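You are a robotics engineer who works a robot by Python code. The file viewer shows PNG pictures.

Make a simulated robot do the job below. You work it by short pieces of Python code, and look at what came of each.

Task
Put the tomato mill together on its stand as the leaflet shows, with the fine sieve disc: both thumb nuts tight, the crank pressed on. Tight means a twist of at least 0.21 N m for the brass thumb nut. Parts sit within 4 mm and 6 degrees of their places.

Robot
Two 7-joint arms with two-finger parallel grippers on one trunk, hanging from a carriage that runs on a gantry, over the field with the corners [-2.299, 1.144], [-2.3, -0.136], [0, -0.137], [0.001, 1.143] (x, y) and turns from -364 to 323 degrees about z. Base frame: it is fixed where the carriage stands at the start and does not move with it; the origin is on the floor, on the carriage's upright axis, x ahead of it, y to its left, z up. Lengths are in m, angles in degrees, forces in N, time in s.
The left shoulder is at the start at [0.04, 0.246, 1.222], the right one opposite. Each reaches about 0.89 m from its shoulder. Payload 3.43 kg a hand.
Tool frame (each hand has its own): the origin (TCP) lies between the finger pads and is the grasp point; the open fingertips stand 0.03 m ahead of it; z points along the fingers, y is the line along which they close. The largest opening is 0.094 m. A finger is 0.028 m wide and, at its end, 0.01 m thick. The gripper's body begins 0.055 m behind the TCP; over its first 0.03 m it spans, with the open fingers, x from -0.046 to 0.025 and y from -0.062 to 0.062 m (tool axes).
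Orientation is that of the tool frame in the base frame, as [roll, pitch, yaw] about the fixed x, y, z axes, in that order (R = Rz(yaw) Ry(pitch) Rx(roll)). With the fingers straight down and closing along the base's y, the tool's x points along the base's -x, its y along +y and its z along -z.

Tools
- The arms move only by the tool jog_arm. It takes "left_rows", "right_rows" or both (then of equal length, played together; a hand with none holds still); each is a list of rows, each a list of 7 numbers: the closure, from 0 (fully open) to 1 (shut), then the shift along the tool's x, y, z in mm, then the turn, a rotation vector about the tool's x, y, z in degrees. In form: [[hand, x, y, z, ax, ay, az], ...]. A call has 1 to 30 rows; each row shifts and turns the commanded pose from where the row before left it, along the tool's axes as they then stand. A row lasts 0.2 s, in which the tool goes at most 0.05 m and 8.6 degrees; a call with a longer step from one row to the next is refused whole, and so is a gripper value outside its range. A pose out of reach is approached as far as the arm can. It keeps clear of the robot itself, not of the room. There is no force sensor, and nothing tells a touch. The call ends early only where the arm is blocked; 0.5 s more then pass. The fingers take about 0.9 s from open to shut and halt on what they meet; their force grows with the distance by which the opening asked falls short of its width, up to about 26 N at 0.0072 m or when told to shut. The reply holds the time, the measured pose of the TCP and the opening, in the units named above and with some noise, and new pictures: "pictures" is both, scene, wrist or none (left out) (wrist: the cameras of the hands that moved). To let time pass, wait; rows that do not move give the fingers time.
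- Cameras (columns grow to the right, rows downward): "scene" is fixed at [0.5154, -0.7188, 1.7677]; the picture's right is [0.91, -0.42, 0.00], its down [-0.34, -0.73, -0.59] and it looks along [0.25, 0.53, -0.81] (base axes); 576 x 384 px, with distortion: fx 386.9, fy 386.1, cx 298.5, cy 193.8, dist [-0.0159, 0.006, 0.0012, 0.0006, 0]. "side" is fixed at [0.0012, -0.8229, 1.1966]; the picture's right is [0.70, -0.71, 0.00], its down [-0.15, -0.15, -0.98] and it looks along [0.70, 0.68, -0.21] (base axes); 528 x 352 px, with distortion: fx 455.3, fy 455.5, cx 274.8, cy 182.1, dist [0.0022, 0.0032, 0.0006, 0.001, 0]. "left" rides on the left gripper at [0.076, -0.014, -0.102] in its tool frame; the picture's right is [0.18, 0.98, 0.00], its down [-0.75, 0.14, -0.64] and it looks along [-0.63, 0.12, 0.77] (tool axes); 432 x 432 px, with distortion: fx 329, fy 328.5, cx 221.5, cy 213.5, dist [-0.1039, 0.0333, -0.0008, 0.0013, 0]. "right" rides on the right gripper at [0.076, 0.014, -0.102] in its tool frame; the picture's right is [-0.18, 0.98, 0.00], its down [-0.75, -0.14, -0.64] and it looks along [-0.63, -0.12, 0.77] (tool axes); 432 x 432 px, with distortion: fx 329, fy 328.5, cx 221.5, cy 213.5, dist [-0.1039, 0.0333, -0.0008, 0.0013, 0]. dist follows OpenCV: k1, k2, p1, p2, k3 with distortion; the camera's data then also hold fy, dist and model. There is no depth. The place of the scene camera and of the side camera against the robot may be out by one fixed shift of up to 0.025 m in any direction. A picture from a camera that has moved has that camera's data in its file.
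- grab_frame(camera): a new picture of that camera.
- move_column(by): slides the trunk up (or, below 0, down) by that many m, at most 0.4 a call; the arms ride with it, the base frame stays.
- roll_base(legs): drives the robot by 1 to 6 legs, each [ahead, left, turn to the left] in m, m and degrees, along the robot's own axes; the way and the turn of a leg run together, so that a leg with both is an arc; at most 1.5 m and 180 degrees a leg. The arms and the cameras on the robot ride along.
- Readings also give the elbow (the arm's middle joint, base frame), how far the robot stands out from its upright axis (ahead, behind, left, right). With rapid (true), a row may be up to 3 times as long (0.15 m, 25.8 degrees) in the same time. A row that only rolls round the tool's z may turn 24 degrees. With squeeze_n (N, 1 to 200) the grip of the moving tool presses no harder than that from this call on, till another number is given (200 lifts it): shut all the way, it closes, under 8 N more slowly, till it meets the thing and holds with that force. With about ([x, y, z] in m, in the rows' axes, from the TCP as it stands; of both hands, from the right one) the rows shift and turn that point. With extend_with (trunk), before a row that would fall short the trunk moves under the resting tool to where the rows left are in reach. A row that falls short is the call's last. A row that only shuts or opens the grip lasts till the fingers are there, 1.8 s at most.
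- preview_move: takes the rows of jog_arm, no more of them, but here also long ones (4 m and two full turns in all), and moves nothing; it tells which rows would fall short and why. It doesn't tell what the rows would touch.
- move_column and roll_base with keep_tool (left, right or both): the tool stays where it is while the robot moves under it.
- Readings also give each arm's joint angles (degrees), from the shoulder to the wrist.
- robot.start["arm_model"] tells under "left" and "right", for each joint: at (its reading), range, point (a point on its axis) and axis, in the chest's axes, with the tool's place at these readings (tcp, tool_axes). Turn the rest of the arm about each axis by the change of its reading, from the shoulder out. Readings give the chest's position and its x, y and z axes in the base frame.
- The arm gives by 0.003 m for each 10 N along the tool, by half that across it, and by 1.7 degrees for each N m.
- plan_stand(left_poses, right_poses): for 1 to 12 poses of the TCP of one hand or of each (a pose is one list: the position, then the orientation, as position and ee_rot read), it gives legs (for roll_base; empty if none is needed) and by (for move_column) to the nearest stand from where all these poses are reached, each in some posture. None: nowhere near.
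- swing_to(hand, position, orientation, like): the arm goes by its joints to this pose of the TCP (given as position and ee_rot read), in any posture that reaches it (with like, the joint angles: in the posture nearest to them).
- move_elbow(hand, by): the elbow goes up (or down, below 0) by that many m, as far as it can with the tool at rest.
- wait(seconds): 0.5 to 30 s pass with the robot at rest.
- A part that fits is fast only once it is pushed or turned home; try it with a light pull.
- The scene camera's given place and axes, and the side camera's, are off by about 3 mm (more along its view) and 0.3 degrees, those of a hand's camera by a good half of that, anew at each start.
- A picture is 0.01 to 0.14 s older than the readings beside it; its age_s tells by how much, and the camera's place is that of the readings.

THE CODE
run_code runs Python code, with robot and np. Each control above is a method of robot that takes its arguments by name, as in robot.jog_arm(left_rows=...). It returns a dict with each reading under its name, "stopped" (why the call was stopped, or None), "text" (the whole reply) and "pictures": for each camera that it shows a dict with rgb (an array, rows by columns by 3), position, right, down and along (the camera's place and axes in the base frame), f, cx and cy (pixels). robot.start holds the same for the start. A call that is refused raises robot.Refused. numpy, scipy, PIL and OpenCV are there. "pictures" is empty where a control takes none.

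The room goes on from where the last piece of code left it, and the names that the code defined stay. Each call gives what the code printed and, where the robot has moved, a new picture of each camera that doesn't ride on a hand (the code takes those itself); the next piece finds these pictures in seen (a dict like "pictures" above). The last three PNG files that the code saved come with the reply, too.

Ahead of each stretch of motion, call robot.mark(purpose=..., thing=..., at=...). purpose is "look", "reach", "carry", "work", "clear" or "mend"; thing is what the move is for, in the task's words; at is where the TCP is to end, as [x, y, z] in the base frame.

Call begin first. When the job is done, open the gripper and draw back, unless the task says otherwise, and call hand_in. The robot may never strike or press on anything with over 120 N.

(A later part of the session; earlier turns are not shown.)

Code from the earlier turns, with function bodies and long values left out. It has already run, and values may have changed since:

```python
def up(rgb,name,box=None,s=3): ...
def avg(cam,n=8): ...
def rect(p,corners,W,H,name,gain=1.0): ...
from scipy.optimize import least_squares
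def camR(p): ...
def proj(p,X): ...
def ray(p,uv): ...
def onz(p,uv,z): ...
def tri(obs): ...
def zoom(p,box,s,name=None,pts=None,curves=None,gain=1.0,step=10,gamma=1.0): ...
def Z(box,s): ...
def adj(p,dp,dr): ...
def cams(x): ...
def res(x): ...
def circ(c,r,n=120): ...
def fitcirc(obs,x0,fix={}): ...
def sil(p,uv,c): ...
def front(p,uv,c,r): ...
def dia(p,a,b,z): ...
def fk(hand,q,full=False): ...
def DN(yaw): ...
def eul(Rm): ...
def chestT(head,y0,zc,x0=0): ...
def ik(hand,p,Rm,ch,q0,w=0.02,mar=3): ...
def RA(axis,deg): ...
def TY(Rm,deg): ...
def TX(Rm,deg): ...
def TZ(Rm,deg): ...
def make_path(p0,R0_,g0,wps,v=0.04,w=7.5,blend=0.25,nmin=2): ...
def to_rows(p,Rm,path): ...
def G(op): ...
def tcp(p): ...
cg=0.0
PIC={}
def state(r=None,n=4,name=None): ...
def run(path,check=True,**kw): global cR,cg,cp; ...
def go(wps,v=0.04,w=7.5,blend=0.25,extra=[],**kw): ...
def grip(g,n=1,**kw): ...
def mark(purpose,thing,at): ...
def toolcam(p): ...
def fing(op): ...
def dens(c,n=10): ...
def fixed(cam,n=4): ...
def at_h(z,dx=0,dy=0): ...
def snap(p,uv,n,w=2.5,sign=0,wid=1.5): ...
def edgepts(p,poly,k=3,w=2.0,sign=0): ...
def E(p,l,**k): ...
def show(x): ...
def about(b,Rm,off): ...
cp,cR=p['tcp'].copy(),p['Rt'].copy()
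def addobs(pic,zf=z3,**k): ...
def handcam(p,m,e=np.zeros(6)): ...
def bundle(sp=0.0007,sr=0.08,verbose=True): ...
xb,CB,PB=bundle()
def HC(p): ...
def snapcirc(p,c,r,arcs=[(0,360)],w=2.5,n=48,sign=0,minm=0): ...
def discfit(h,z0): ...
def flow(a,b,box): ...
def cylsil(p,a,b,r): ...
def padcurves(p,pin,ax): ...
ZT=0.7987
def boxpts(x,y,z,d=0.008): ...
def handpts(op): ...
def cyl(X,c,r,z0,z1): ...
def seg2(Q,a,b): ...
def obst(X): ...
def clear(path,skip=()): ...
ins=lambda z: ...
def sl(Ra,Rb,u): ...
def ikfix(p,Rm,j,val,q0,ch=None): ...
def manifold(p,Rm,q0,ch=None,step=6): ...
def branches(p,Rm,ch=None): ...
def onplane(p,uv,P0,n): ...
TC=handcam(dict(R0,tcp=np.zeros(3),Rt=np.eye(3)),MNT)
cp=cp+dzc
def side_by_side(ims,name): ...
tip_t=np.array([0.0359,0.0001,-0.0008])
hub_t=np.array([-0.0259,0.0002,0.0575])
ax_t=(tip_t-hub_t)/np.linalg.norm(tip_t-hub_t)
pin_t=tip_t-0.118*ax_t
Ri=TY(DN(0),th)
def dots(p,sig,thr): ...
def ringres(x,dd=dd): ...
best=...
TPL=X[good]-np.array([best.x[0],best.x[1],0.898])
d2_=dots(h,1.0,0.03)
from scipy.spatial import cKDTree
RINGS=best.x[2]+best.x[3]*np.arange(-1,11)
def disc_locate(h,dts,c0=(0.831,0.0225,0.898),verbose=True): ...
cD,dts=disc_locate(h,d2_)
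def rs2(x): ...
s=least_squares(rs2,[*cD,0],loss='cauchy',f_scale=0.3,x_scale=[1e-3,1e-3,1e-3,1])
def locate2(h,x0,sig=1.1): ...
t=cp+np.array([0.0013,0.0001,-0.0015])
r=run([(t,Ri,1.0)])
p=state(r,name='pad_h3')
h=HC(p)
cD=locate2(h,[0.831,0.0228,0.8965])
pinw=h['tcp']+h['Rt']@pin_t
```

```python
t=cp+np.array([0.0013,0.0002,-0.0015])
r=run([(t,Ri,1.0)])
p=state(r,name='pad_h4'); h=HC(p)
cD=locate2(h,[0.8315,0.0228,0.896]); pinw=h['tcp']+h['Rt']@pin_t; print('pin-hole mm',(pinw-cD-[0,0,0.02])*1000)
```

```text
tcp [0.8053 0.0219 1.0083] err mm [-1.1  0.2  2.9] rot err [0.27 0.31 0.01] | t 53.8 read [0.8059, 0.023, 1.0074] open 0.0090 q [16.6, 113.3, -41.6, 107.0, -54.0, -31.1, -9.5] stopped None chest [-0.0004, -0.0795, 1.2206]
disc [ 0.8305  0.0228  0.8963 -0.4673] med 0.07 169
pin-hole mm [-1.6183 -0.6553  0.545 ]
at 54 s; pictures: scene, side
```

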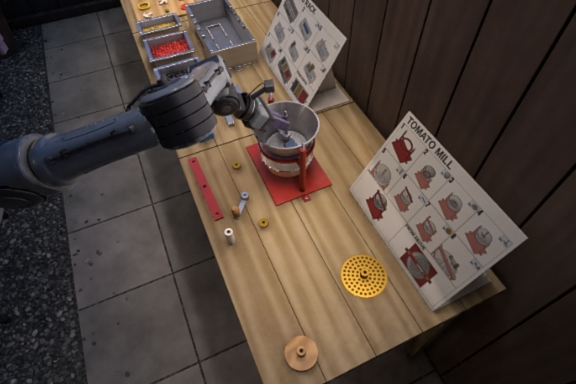

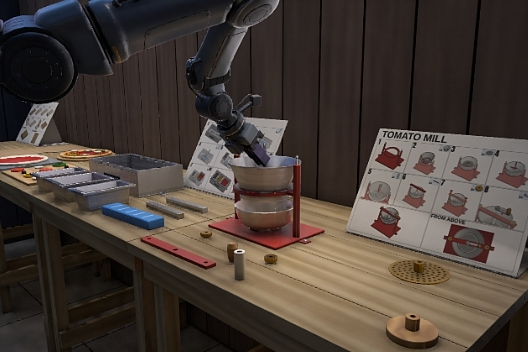

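```python
def rimfit(h,z=0.989):
    pts=snapcirc(h,[0.8305,0.022,z],0.0925,n=90,w=5,sign=1,minm=30)
    x,e=fitcirc([(h,pts)],np.array([0.8305,0.022,z,0.0925]),fix={3:0.0925}); k=np.abs(e)<1.0
    x,e=fitcirc([(h,pts[k])],x,fix={3:0.0925}); return x,e,pts[k]
for n in ['pad_hover','pad_h2','pad_h3','pad_h4']:
    h=HC(PIC[n]); x,e,pts=rimfit(h); cD=locate2(h,[0.831,0.0228,0.8965])
    print(n,'rim-tcp',(x[:3]-h['tcp'])*1000,np.std(e).round(2),len(e),'disc-rim',(cD-x[:3])*1000)
for a,b in [('pad_h2','pad_h3'),('pad_h3','pad_h4')]:
    print([np.round(flow(PIC[a],PIC[b],bx),2) for bx in [(20,20,90,80),(385,10,430,70),(186,100,212,125),(285,138,320,165),(146,166,160,205)]])
h=HC(PIC['pad_h4'])
zoom(h,(0,0,432,300),3,'a.png',step=20,pts=pts)
s=fixed('scene',8); zoom(s,(262,105,312,155),20,'b.png',gain=1.3)
```

```text
disc [0.8312 0.0225 0.8966 0.2049] med 0.07 124
pad_hover rim-tcp [ 19.7962   0.732  -41.3677] 0.11 61 disc-rim [  2.1383  -0.0472 -92.5652]
disc [0.831  0.0234 0.8962 0.1385] med 0.07 174
pad_h2 rim-tcp [ 23.1688   0.4452 -21.8155] 0.11 39 disc-rim [  2.1953  -0.0445 -92.5494]
disc [0.832  0.0232 0.8953 0.1408] med 0.07 174
pad_h3 rim-tcp [ 22.8121   0.4825 -20.4802] 0.08 28 disc-rim [  2.2245  -0.047  -92.3608]
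disc [ 0.8305  0.0228  0.8963 -0.4673] med 0.07 169
pad_h4 rim-tcp [ 22.9545   0.1731 -19.5698] 0.17 41 disc-rim [  2.2276   0.6852 -92.4398]
[array([-1.21, -1.13], dtype=float32), array([ 0.84, -0.75], dtype=float32), array([-0.07, -0.06], dtype=float32), array([ 0.  , -0.08], dtype=float32), array([-0.32,  1.17], dtype=float32)]
[array([-0.9 , -1.22], dtype=float32), array([ 1.39, -1.58], dtype=float32), array([-0.23, -0.19], dtype=float32), array([ 0.06, -0.44], dtype=float32), array([-0.46,  0.58], dtype=float32)]
at 54 s; pictures: a.png, b.png
```

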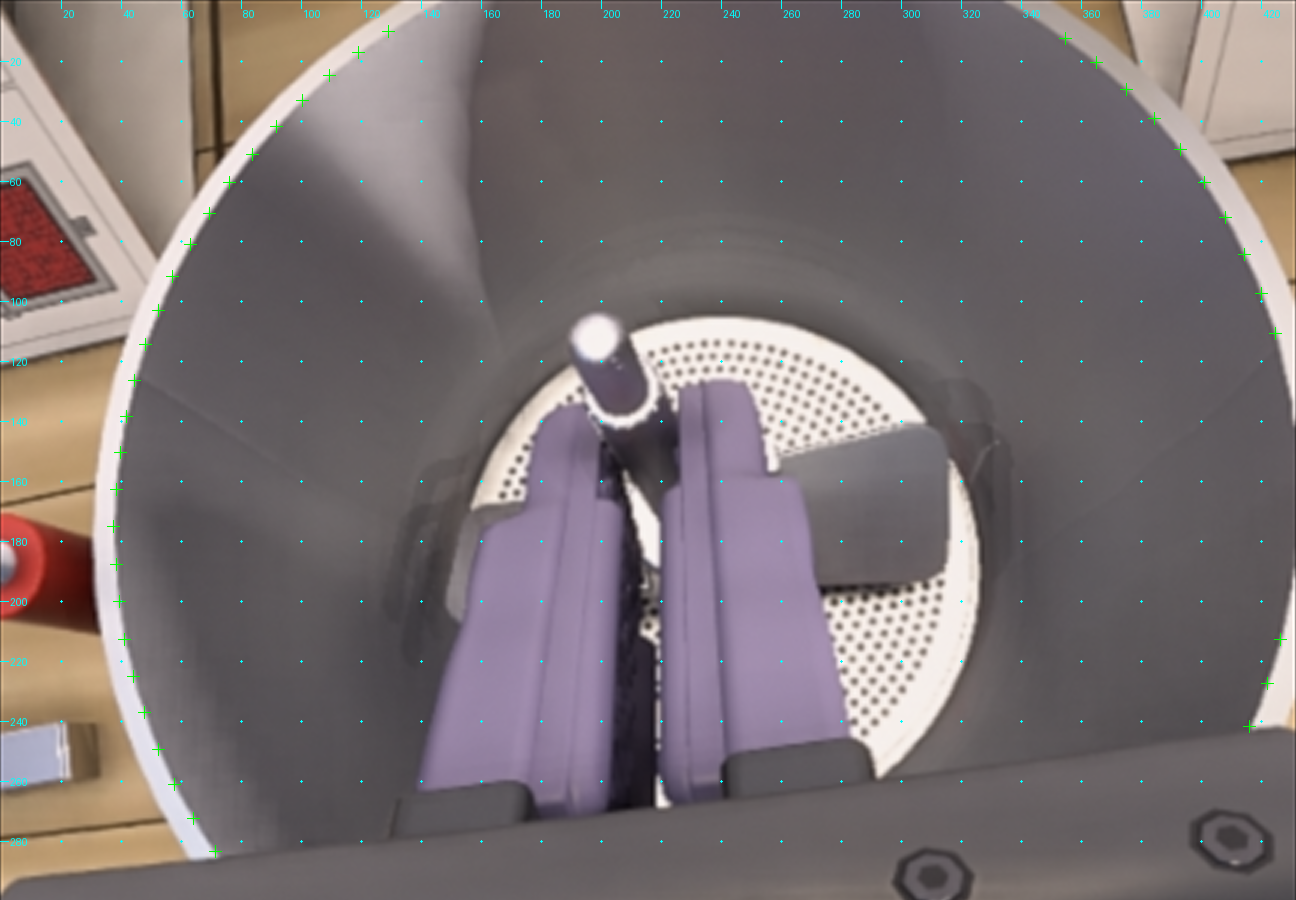

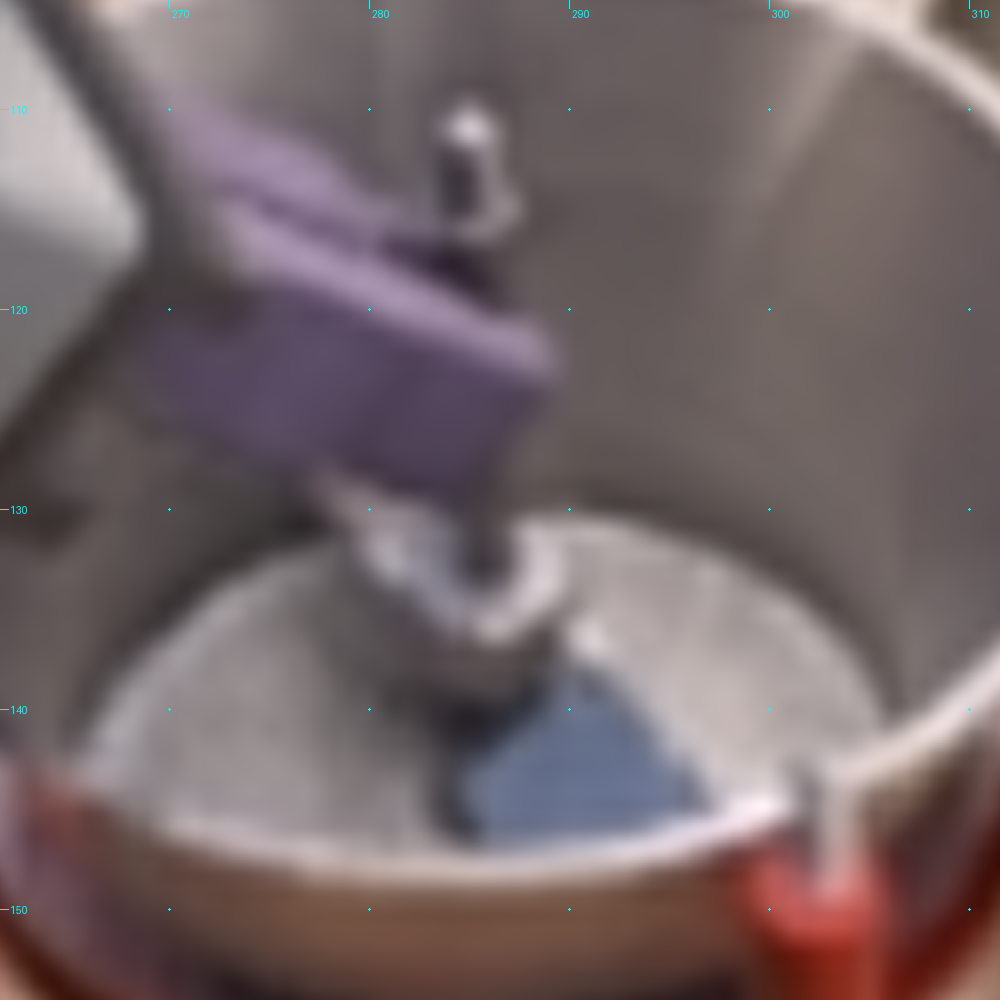

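```python
d=fixed('side',12); s=fixed('scene',12); h=HC(PIC['pad_h4'])
tipw=h['tcp']+h['Rt']@tip_t; hubw=h['tcp']+h['Rt']@hub_t; pinw=h['tcp']+h['Rt']@pin_t
print(tipw,hubw,pinw,proj(d,[tipw,PB['studN'],PB['studF']]),proj(s,[tipw,hubw,PB['studN']]))
zoom(d,(228,125,305,175),18,'a.png',gain=1.3,pts=proj(d,[tipw,tipw-[0,0,0.016],PB['studN'],PB['studF']]),step=5)
zoom(s,(262,105,312,155),20,'b.png',gain=1.3,pts=proj(s,[tipw,hubw,PB['studN']]),step=5)
def fcorn(op): return [np.array([[0.014,y,-0.02],[0.014,y,0.03],[-0.014,y,0.03],[-0.014,y,-0.02]]) for y in (-op/2-0.0105,op/2+0.0105)]
```

```text
[0.8295 0.0217 1.0348] [0.829  0.022  0.9499] [0.8288 0.0221 0.9168] [[264.0994 142.6564]
 [296.4458 154.7628]
 [236.3496 146.3422]] [[284.686  110.7877]
 [285.2769 132.8359]
 [302.6747 142.3893]]
at 54 s; pictures: a.png, b.png
```

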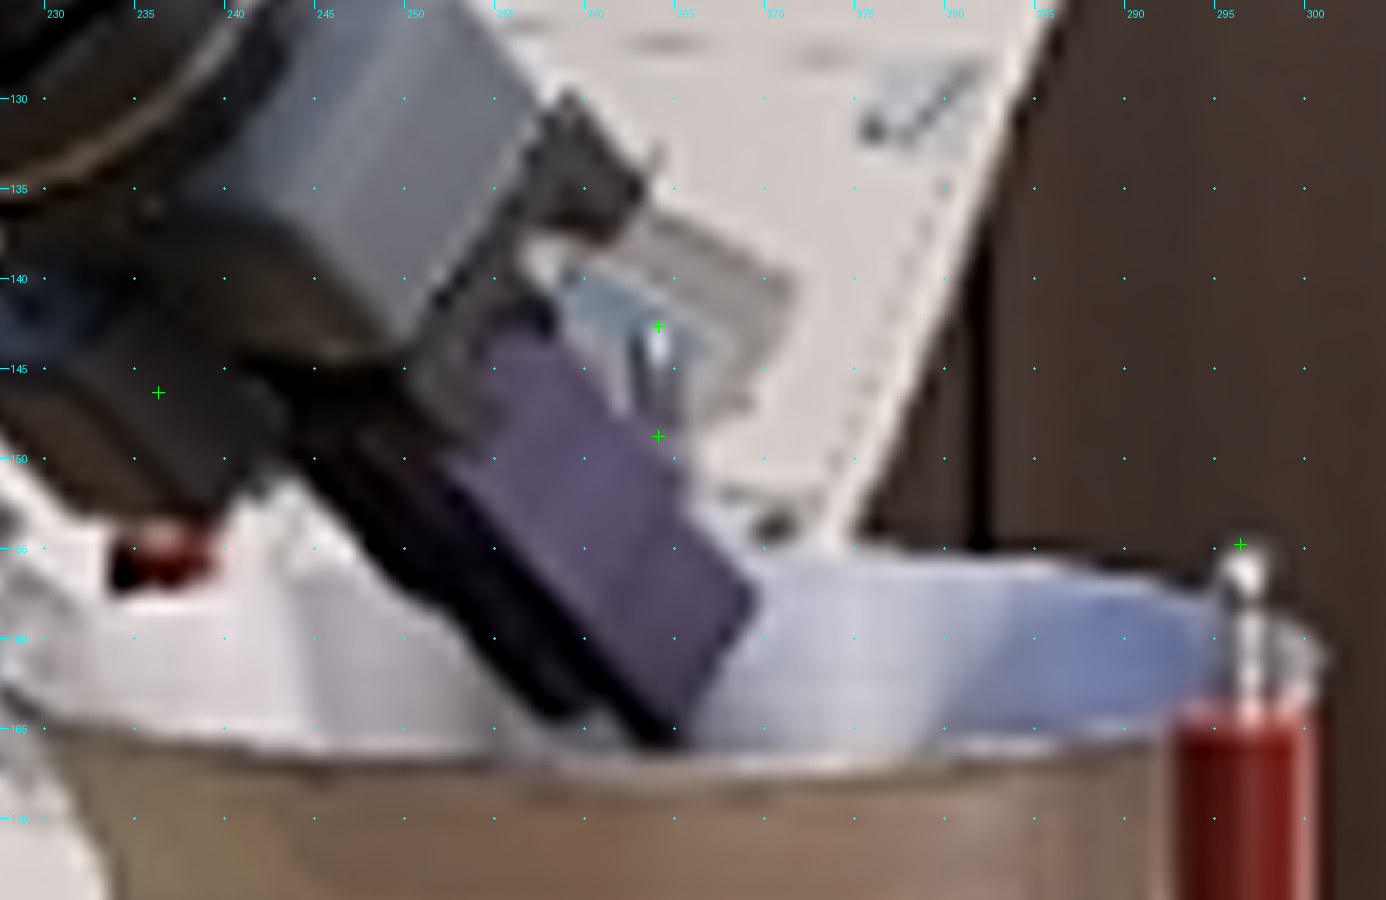

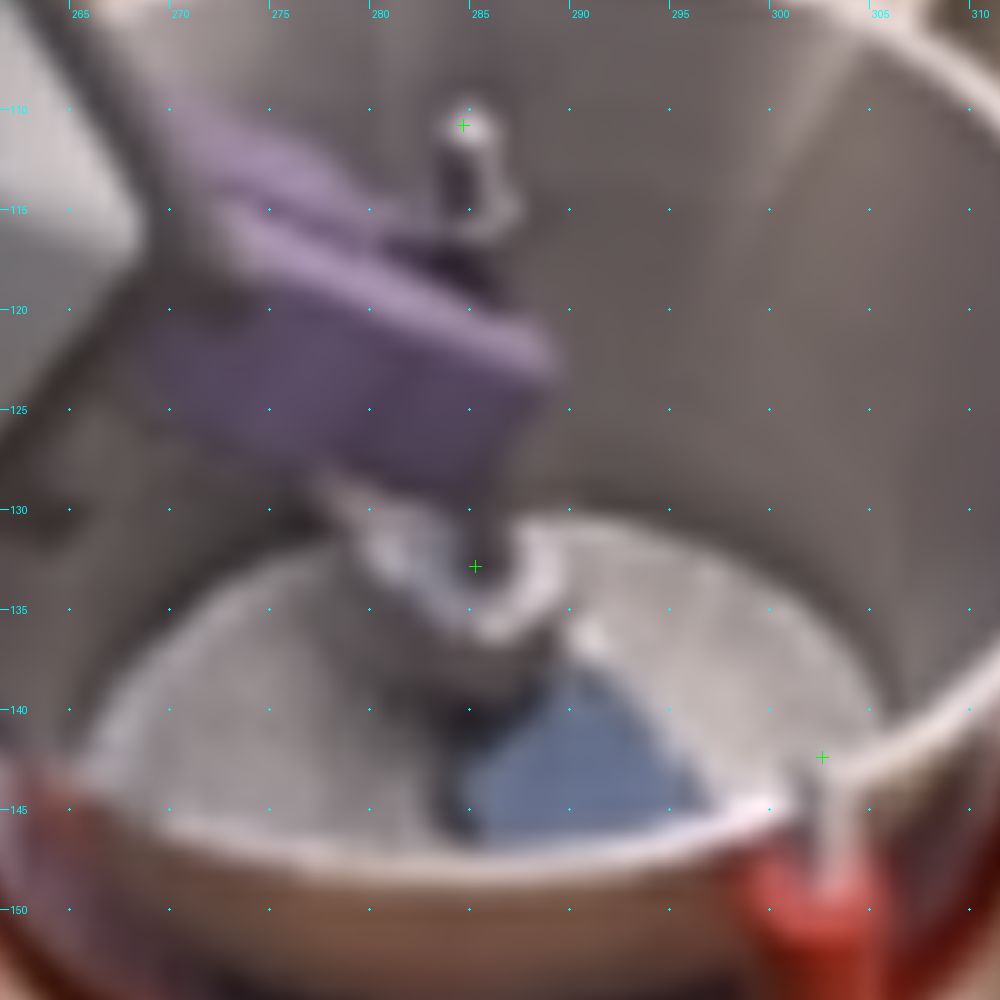

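```python
t=cp+np.array([-0.001,0,-0.004])
mark('carry','paddle',t+[0,0,-0.012])
r=run([(cp+np.array([-0.001,0,-0.0015]),Ri,1.0),(t,Ri,1.0)])
def padstate(r,name):
    p=state(r,name=name); h=HC(p)
    cD=locate2(h,[0.831,0.0228,0.8962],1.2); pinw=h['tcp']+h['Rt']@pin_t; x,e,pts=rimfit(h)
    print('pin-hole mm',(pinw-cD-[0,0,0.02])*1000,'rim-tcp',(x[:3]-h['tcp'])*1000,'disc-rim',(cD-x[:3])*1000,'tip flow',flow(PIC['pad_h2'],p,(186,100,208,122)))
    return h
h=padstate(r,'pad_h5')
```

```text
tcp [0.8067 0.0224 1.003 ] err mm [1.3 0.7 1.6] rot err [ 0.04 -0.11  0.13] | t 54.5 read [0.8058, 0.0222, 1.0018] open 0.0090 q [16.3, 112.9, -42.0, 107.1, -53.6, -32.0, -9.4] stopped None chest [-0.0003, -0.0795, 1.2206]
disc [ 0.8325  0.0233  0.8957 -0.3709] med 0.07 182
pin-hole mm [-1.6633 -0.9931 -3.9932] rim-tcp [ 23.596    0.3038 -15.0862] disc-rim [  2.2981   0.5706 -92.211 ] tip flow [-0.1337 -0.1327]
at 54 s; pictures: scene, side
```

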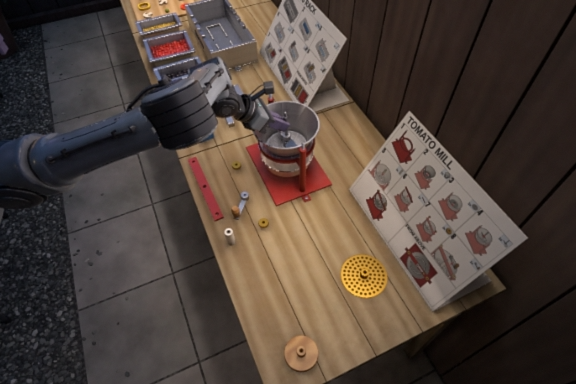

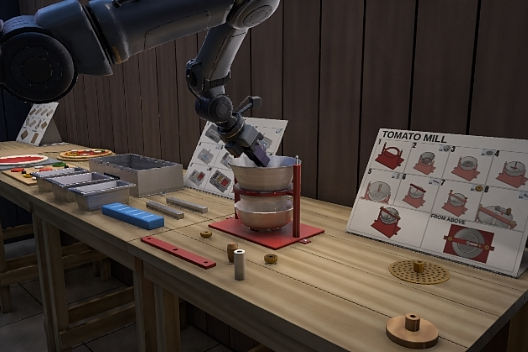

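```python
t=cp+np.array([-0.0003,0,-0.0135])
mark('carry','paddle',t)
r=go([(t,Ri,1.0)],v=0.005)
h=padstate(r,'pad_set')
zoom(h,(0,0,432,300),3,'a.png',step=20)
```

```text
tcp [0.8064 0.0234 0.9943] err mm [1.3 1.6 6.4] rot err [ 0.   -0.37 -0.1 ] | t 55.7 read [0.8064, 0.0239, 0.992] open 0.0090 q [15.6, 111.8, -42.4, 106.7, -52.8, -33.3, -9.5] stopped None chest [-0.0008, -0.0782, 1.2213]
disc [ 0.8318  0.0234  0.8975 -0.4768] med 0.1 227
pin-hole mm [ -0.8236  -0.2916 -14.4109] rim-tcp [23.276  -0.5985 -4.5999] disc-rim [  2.183    0.6178 -92.1708] tip flow [-0.6509 -1.9525]
at 56 s; pictures: scene, side, a.png
```

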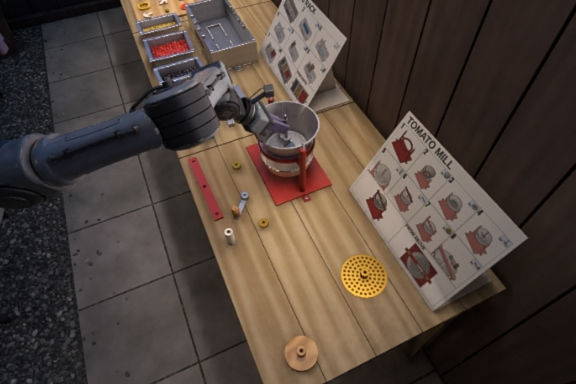

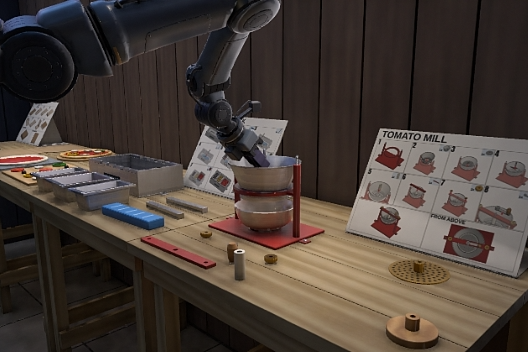

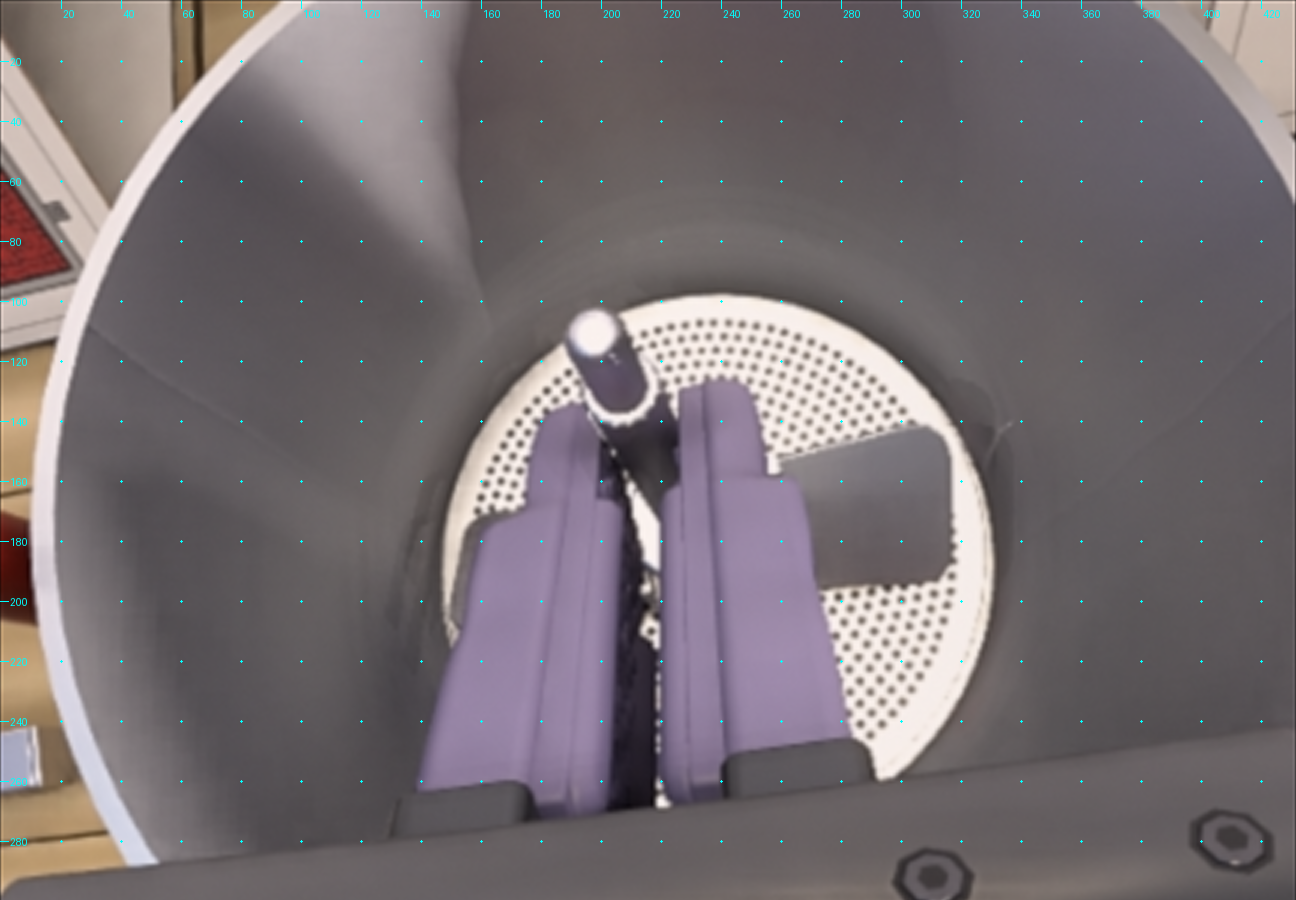

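```python
t=cp+np.array([0,0,0.003])
mark('clear','paddle',t-0.06*Ri[:,2])
r=run([(t,Ri,1.0),(t,Ri,G(0.036))])
p=state(r,name='pad_free'); h=HC(p)
cD=locate2(h,[0.831,0.0228,0.8965],1.2)
zoom(h,(130,70,350,270),6,'a.png',step=20,pts=proj(h,[cD+[0,0,z] for z in (0.02,0.036,0.106,0.122)]))
d=fixed('side',8); zoom(d,(228,125,305,175),14,'b.png',gain=1.3,pts=proj(d,[cD+[0,0,0.122]]),step=5)
```

```text
tcp [0.8066 0.0232 0.9943] err mm [1.5 1.5 3.4] rot err [ 0.01 -0.38 -0.09] | t 56.6 read [0.8067, 0.0237, 0.992] open 0.0359 q [15.7, 111.8, -42.4, 106.7, -52.7, -33.3, -9.6] stopped None chest [-0.0011, -0.0782, 1.2211]
disc [ 0.8317  0.0234  0.8977 -0.4599] med 0.14 360
at 57 s; pictures: scene, side, a.png, b.png
```

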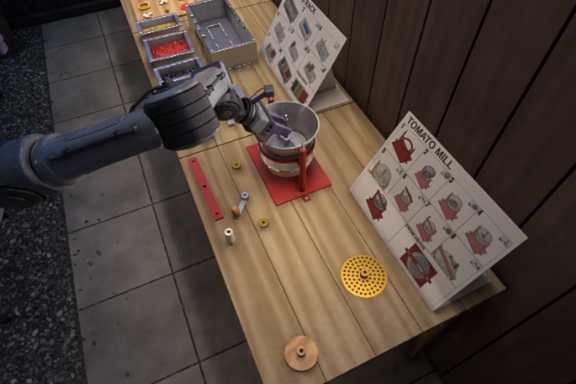

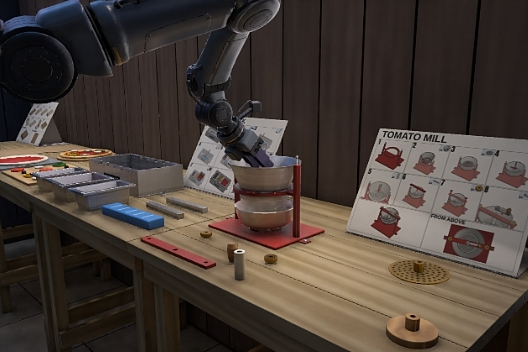

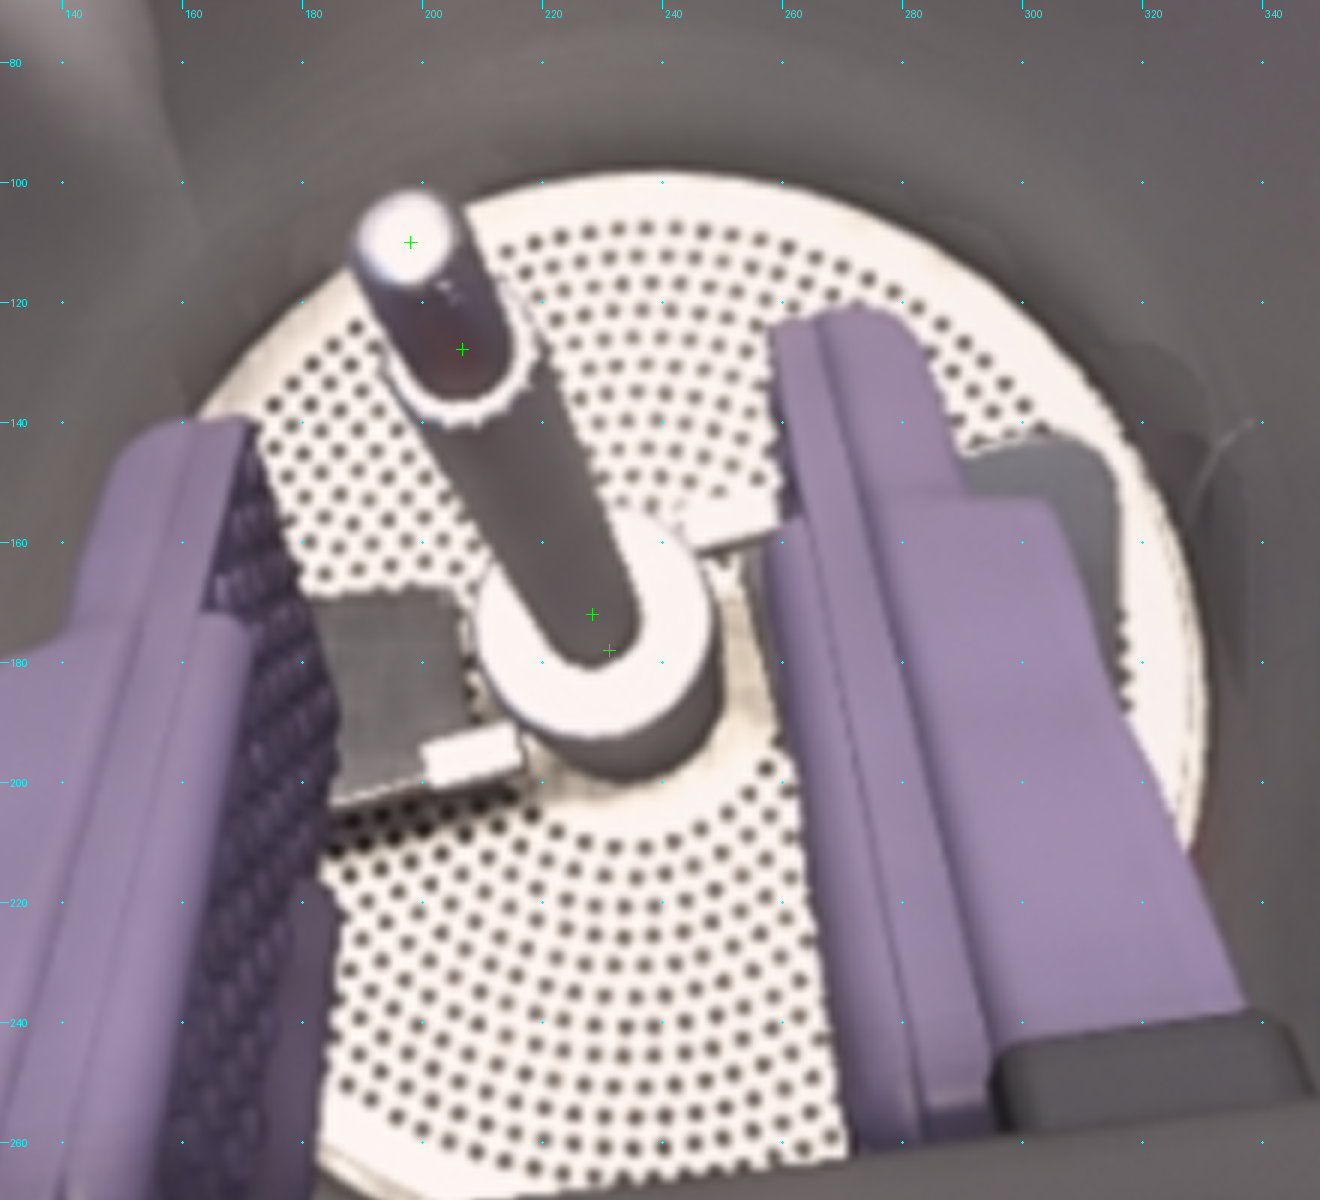

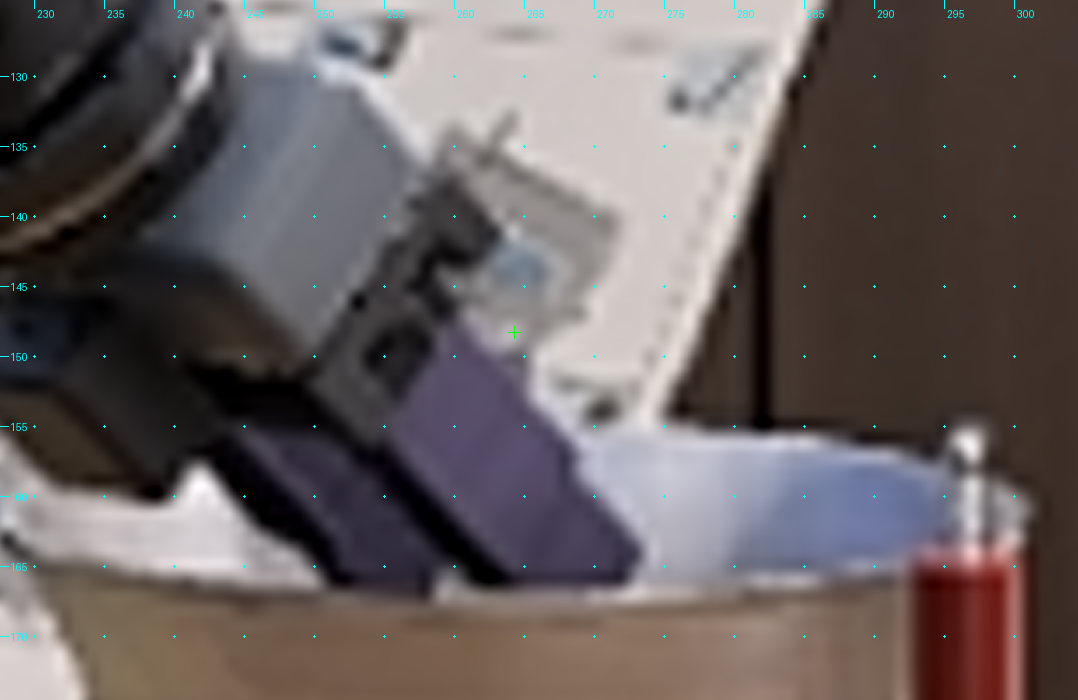

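```python
Rs=DN(0); sv=PB['sleeve'].copy(); off=np.array([0.001,0.0015,0.001])
wp=[(cp-0.075*Ri[:,2]+[0,0,0.008],Ri,G(0.04)),([0.59,-0.145,1.02],sl(Ri,Rs,0.9),G(0.045)),(np.array([sv[0],sv[1],0.915])-off,Rs,G(0.045))]
path=make_path(cp,cR,cg,wp,blend=0.45); clear(path); print(len(path))
mark('reach','spacer sleeve',[sv[0],sv[1],0.8655])
r=run(path)
p=state(r,name='slv_pre'); h=HC(p)
zoom(h,(0,0,432,300),3,'a.png',step=20,pts=proj(h,[sv,PB['nutB'],PB['bhN']]))
```

```text
{('fing', 'hopper'): (0.021, 3), ('body', 'hopper'): (0.0151, 0)}
13
tcp [ 0.5774 -0.1663  0.9128] err mm [ 2.2  0.5 -1.2] rot err [-0.2  -0.14 -0.01] | t 59.8 read [0.5763, -0.1658, 0.9136] open 0.0451 q [47.9, 134.0, -89.2, 128.3, -48.8, 4.0, -21.4] stopped None chest [-0.0009, -0.0784, 1.2219]
at 60 s; pictures: scene, side, a.png
```

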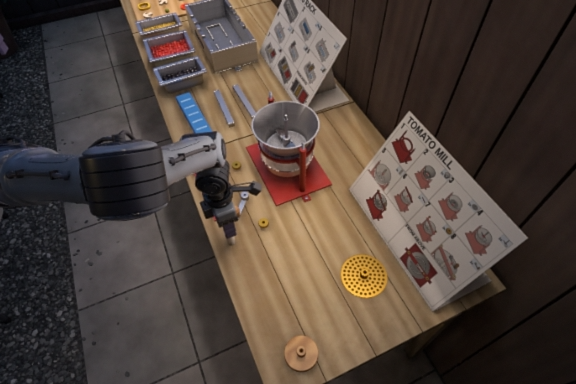

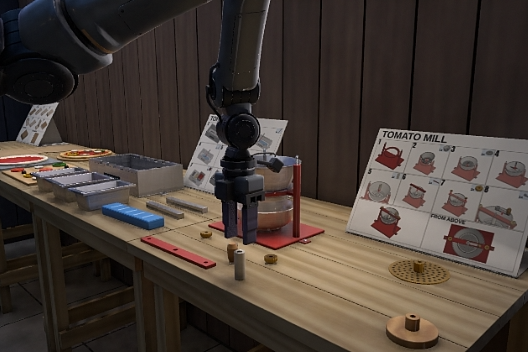

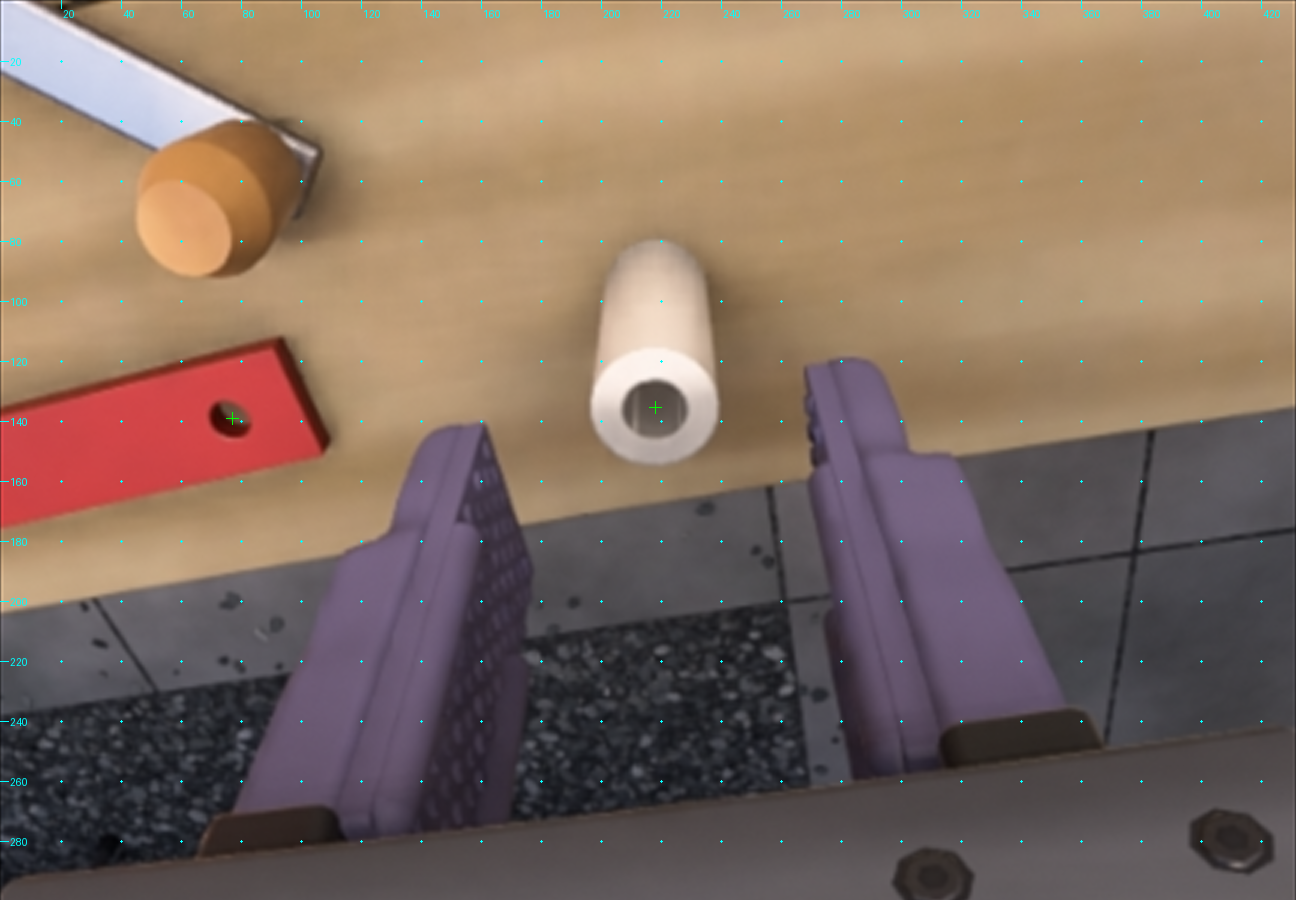

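```python
addobs('slv_pre',sleeve=(655,408),bhN=(230,419),knob=(185,228))
t=cp+np.array([-0.001,0.0007,-0.0475])
mark('reach','spacer sleeve',t)
r=go([(t,Rs,G(0.036))],v=0.022,extra=[(t,Rs,1.0)])
p=state(r,name='slv_grip'); h=HC(p)
zoom(h,(140,80,300,240),7,'a.png',step=10,pts=proj(h,[sv]))
Cs=np.array([0.8312,0.0230])
wp=[(t+[0.005,0.003,0.1],Rs,1.0),([0.76,-0.02,1.115],Rs,1.0),(np.array([*Cs,1.108])-off,Rs,1.0)]
path=make_path(cp,cR,cg,wp,blend=0.45); clear(path)
slp=np.array([[0.012*np.cos(a),0.012*np.sin(a),0.067] for a in np.linspace(0,6.28,12)])
print({k:round(min(obst(p_+slp@R_.T)[k].min() for p_,R_,_ in path),3) for k in ['hopper','postN']}, len(path))
print(robot.preview_move(right_rows=to_rows(cp,cR,path))['text'])
```

```text
tcp [ 0.5753 -0.1642  0.8681] err mm [1.1 2.  1.6] rot err [-0.23 -0.01  0.14] | t 61.8 read [0.5744, -0.1641, 0.868] open 0.0206 q [49.1, 128.3, -96.1, 125.5, -44.4, -0.8, -22.1] stopped None chest [-0.0015, -0.0785, 1.2204]
{}
{'hopper': np.float64(0.038), 'postN': np.float64(0.084)} 14
every row is in reach
at 62 s; pictures: scene, side, a.png
```

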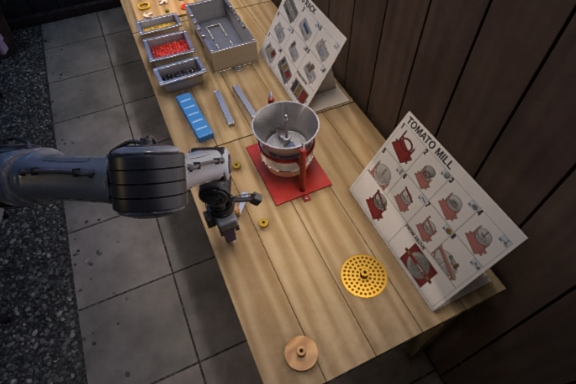

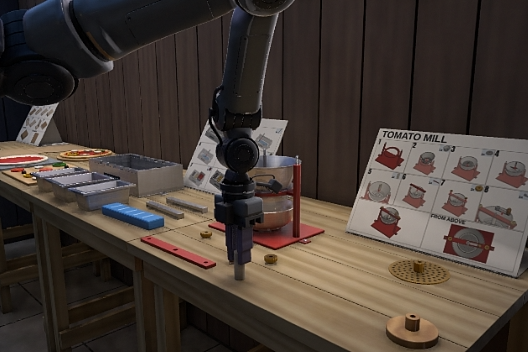

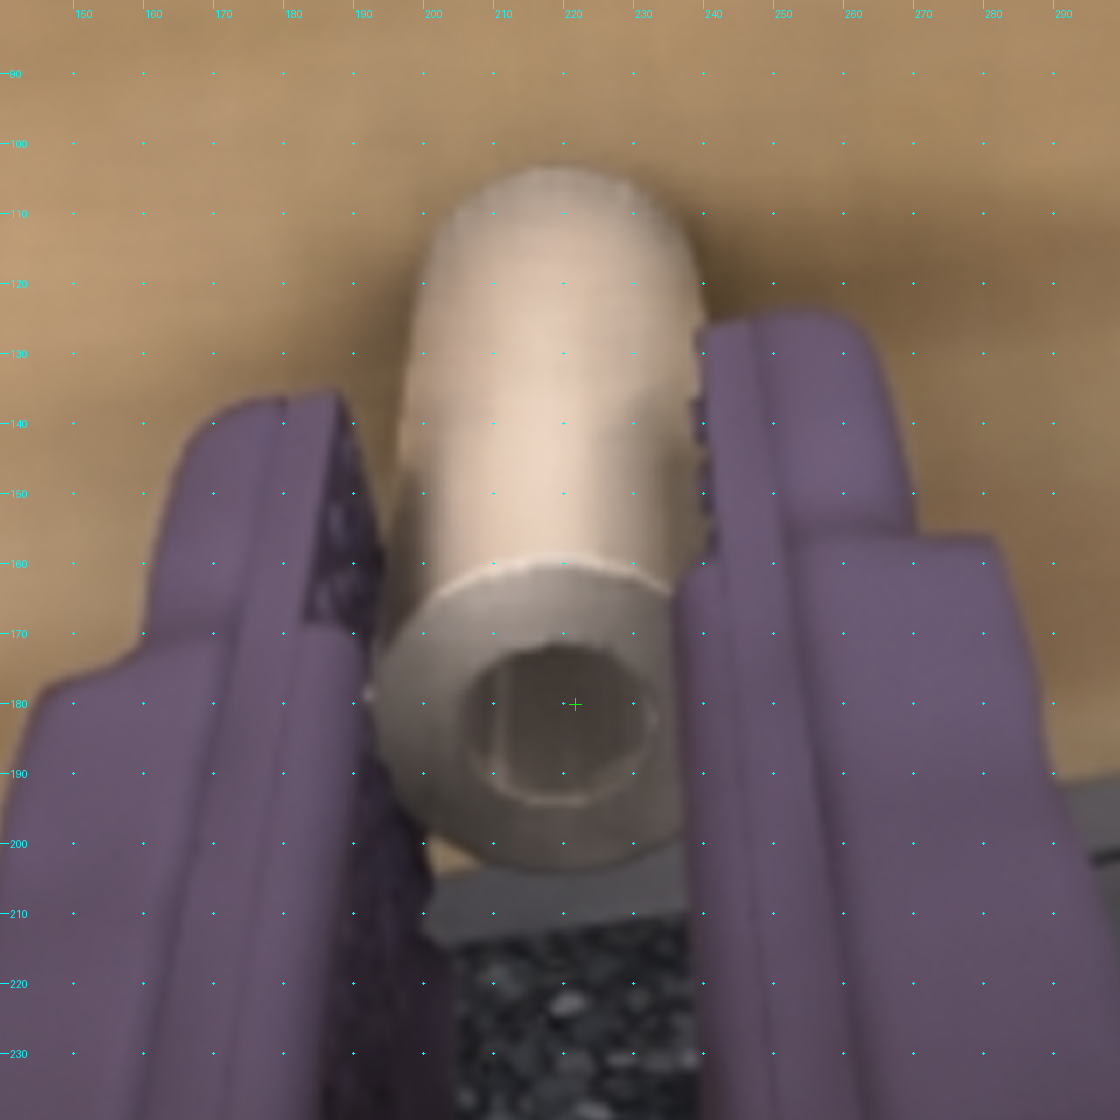

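```python
mark('carry','spacer sleeve',[*Cs,1.001])
r=run(path)
p=state(r,name='slv_hover'); h=HC(p)
zoom(h,(0,0,432,300),3,'a.png',step=20,pts=proj(h,[[*Cs,1.0195],[*Cs,0.9335],PB['studN'],PB['studF']]))
d=fixed('side',8); zoom(d,(228,115,305,175),14,'b.png',gain=1.3,pts=proj(d,[[*Cs,1.0195]]),step=5)
```

```text
tcp [0.8326 0.0241 1.1095] err mm [2.4 2.6 2.5] rot err [ 0.21 -0.13  0.11] | t 65.2 read [0.831, 0.0253, 1.1082] open 0.0206 q [-24.7, 128.4, -20.2, 59.2, -63.4, 54.4, -32.8] stopped None chest [-0.0011, -0.0793, 1.2223]
at 65 s; pictures: scene, side, a.png, b.png
```

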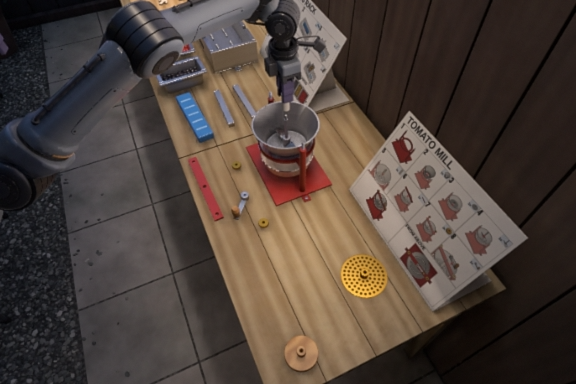

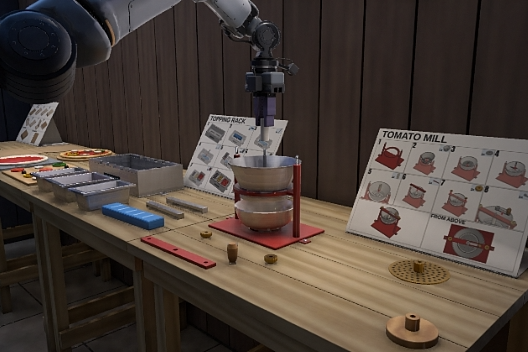

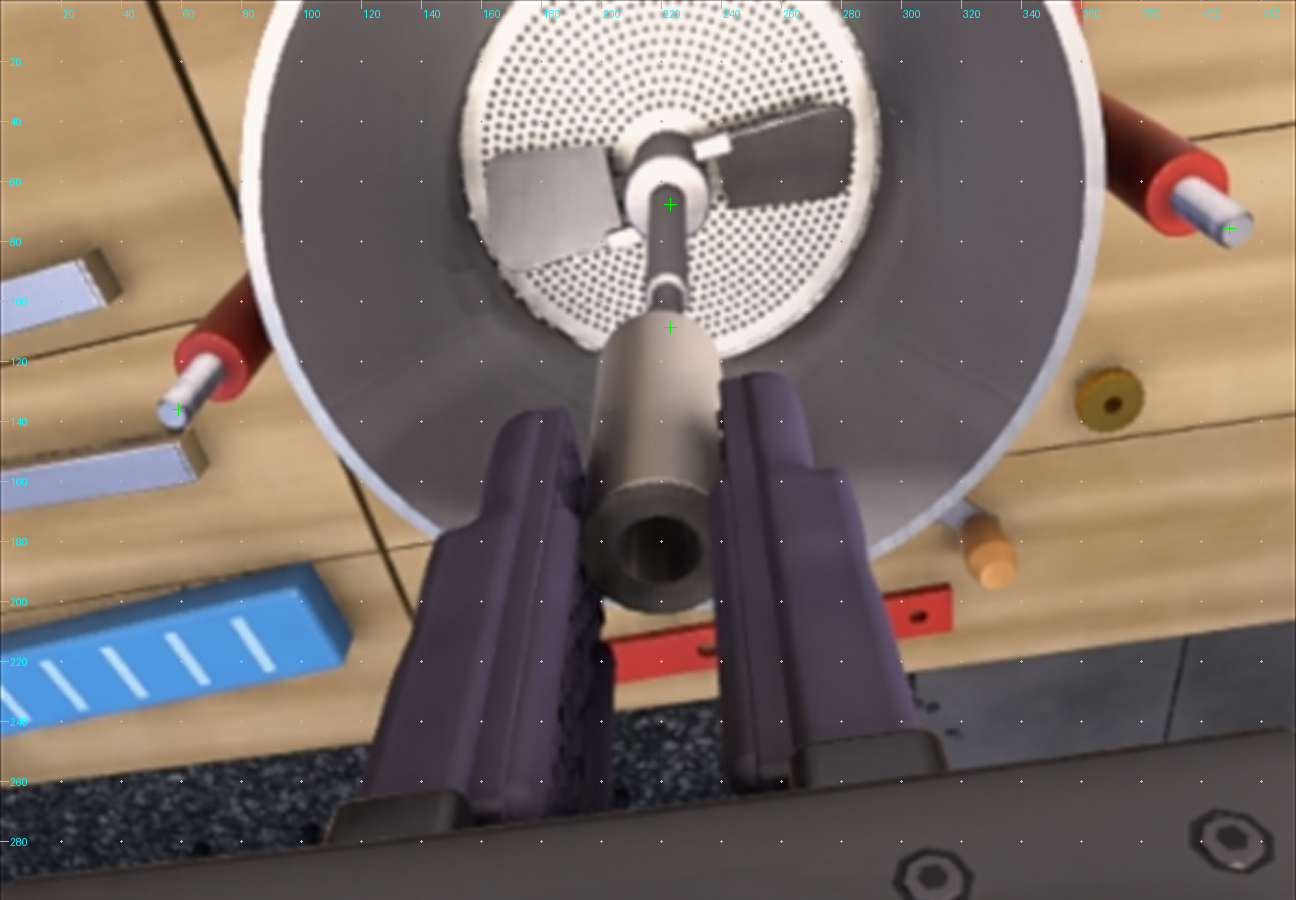

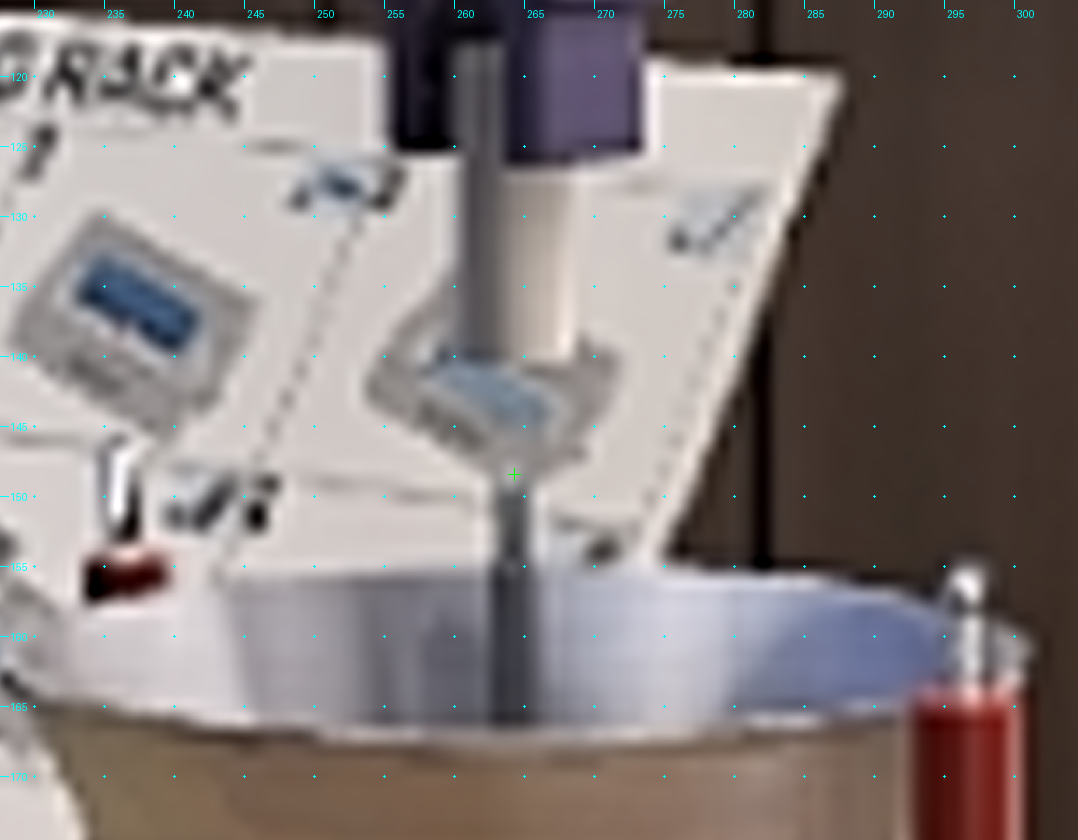

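```python
h=HC(PIC['slv_hover'])
zoom(h,(190,35,255,135),11,'a.png',step=5)
side_by_side([zoom(h,(45,100,95,150),14,None,step=5),zoom(h,(375,42,425,92),14,None,step=5)],'b.png')
cD=locate2(h,[0.8318,0.0236,0.897],1.0)
hg=HC(PIC['slv_grip']); zg=Z((140,80),7)
top=onz(hg,zg(559,725),0.8575); print('sleeve top (tool)',hg['Rt'].T@(top-hg['tcp']))
bot=edgepts(hg,[zg(432,258),zg(462,205),zg(510,175),zg(560,166),zg(610,175),zg(660,205),zg(692,255)],w=2)
x=fitcirc([(hg,bot)],np.array([0.576,-0.165,ZT,0.011]),fix={2:ZT,3:0.011}); show(x); print('sleeve bottom (tool)',hg['Rt'].T@(x[0][:3]-hg['tcp']))
```

```text
disc [ 0.8308  0.0239  0.894  -0.5018] med 0.11 480
sleeve top (tool) [-0.0004 -0.      0.0106]
[ 0.5744 -0.164   0.7987  0.011 ] rms 0.27
sleeve bottom (tool) [-0.0009 -0.0005  0.0694]
at 65 s; pictures: a.png, b.png
```

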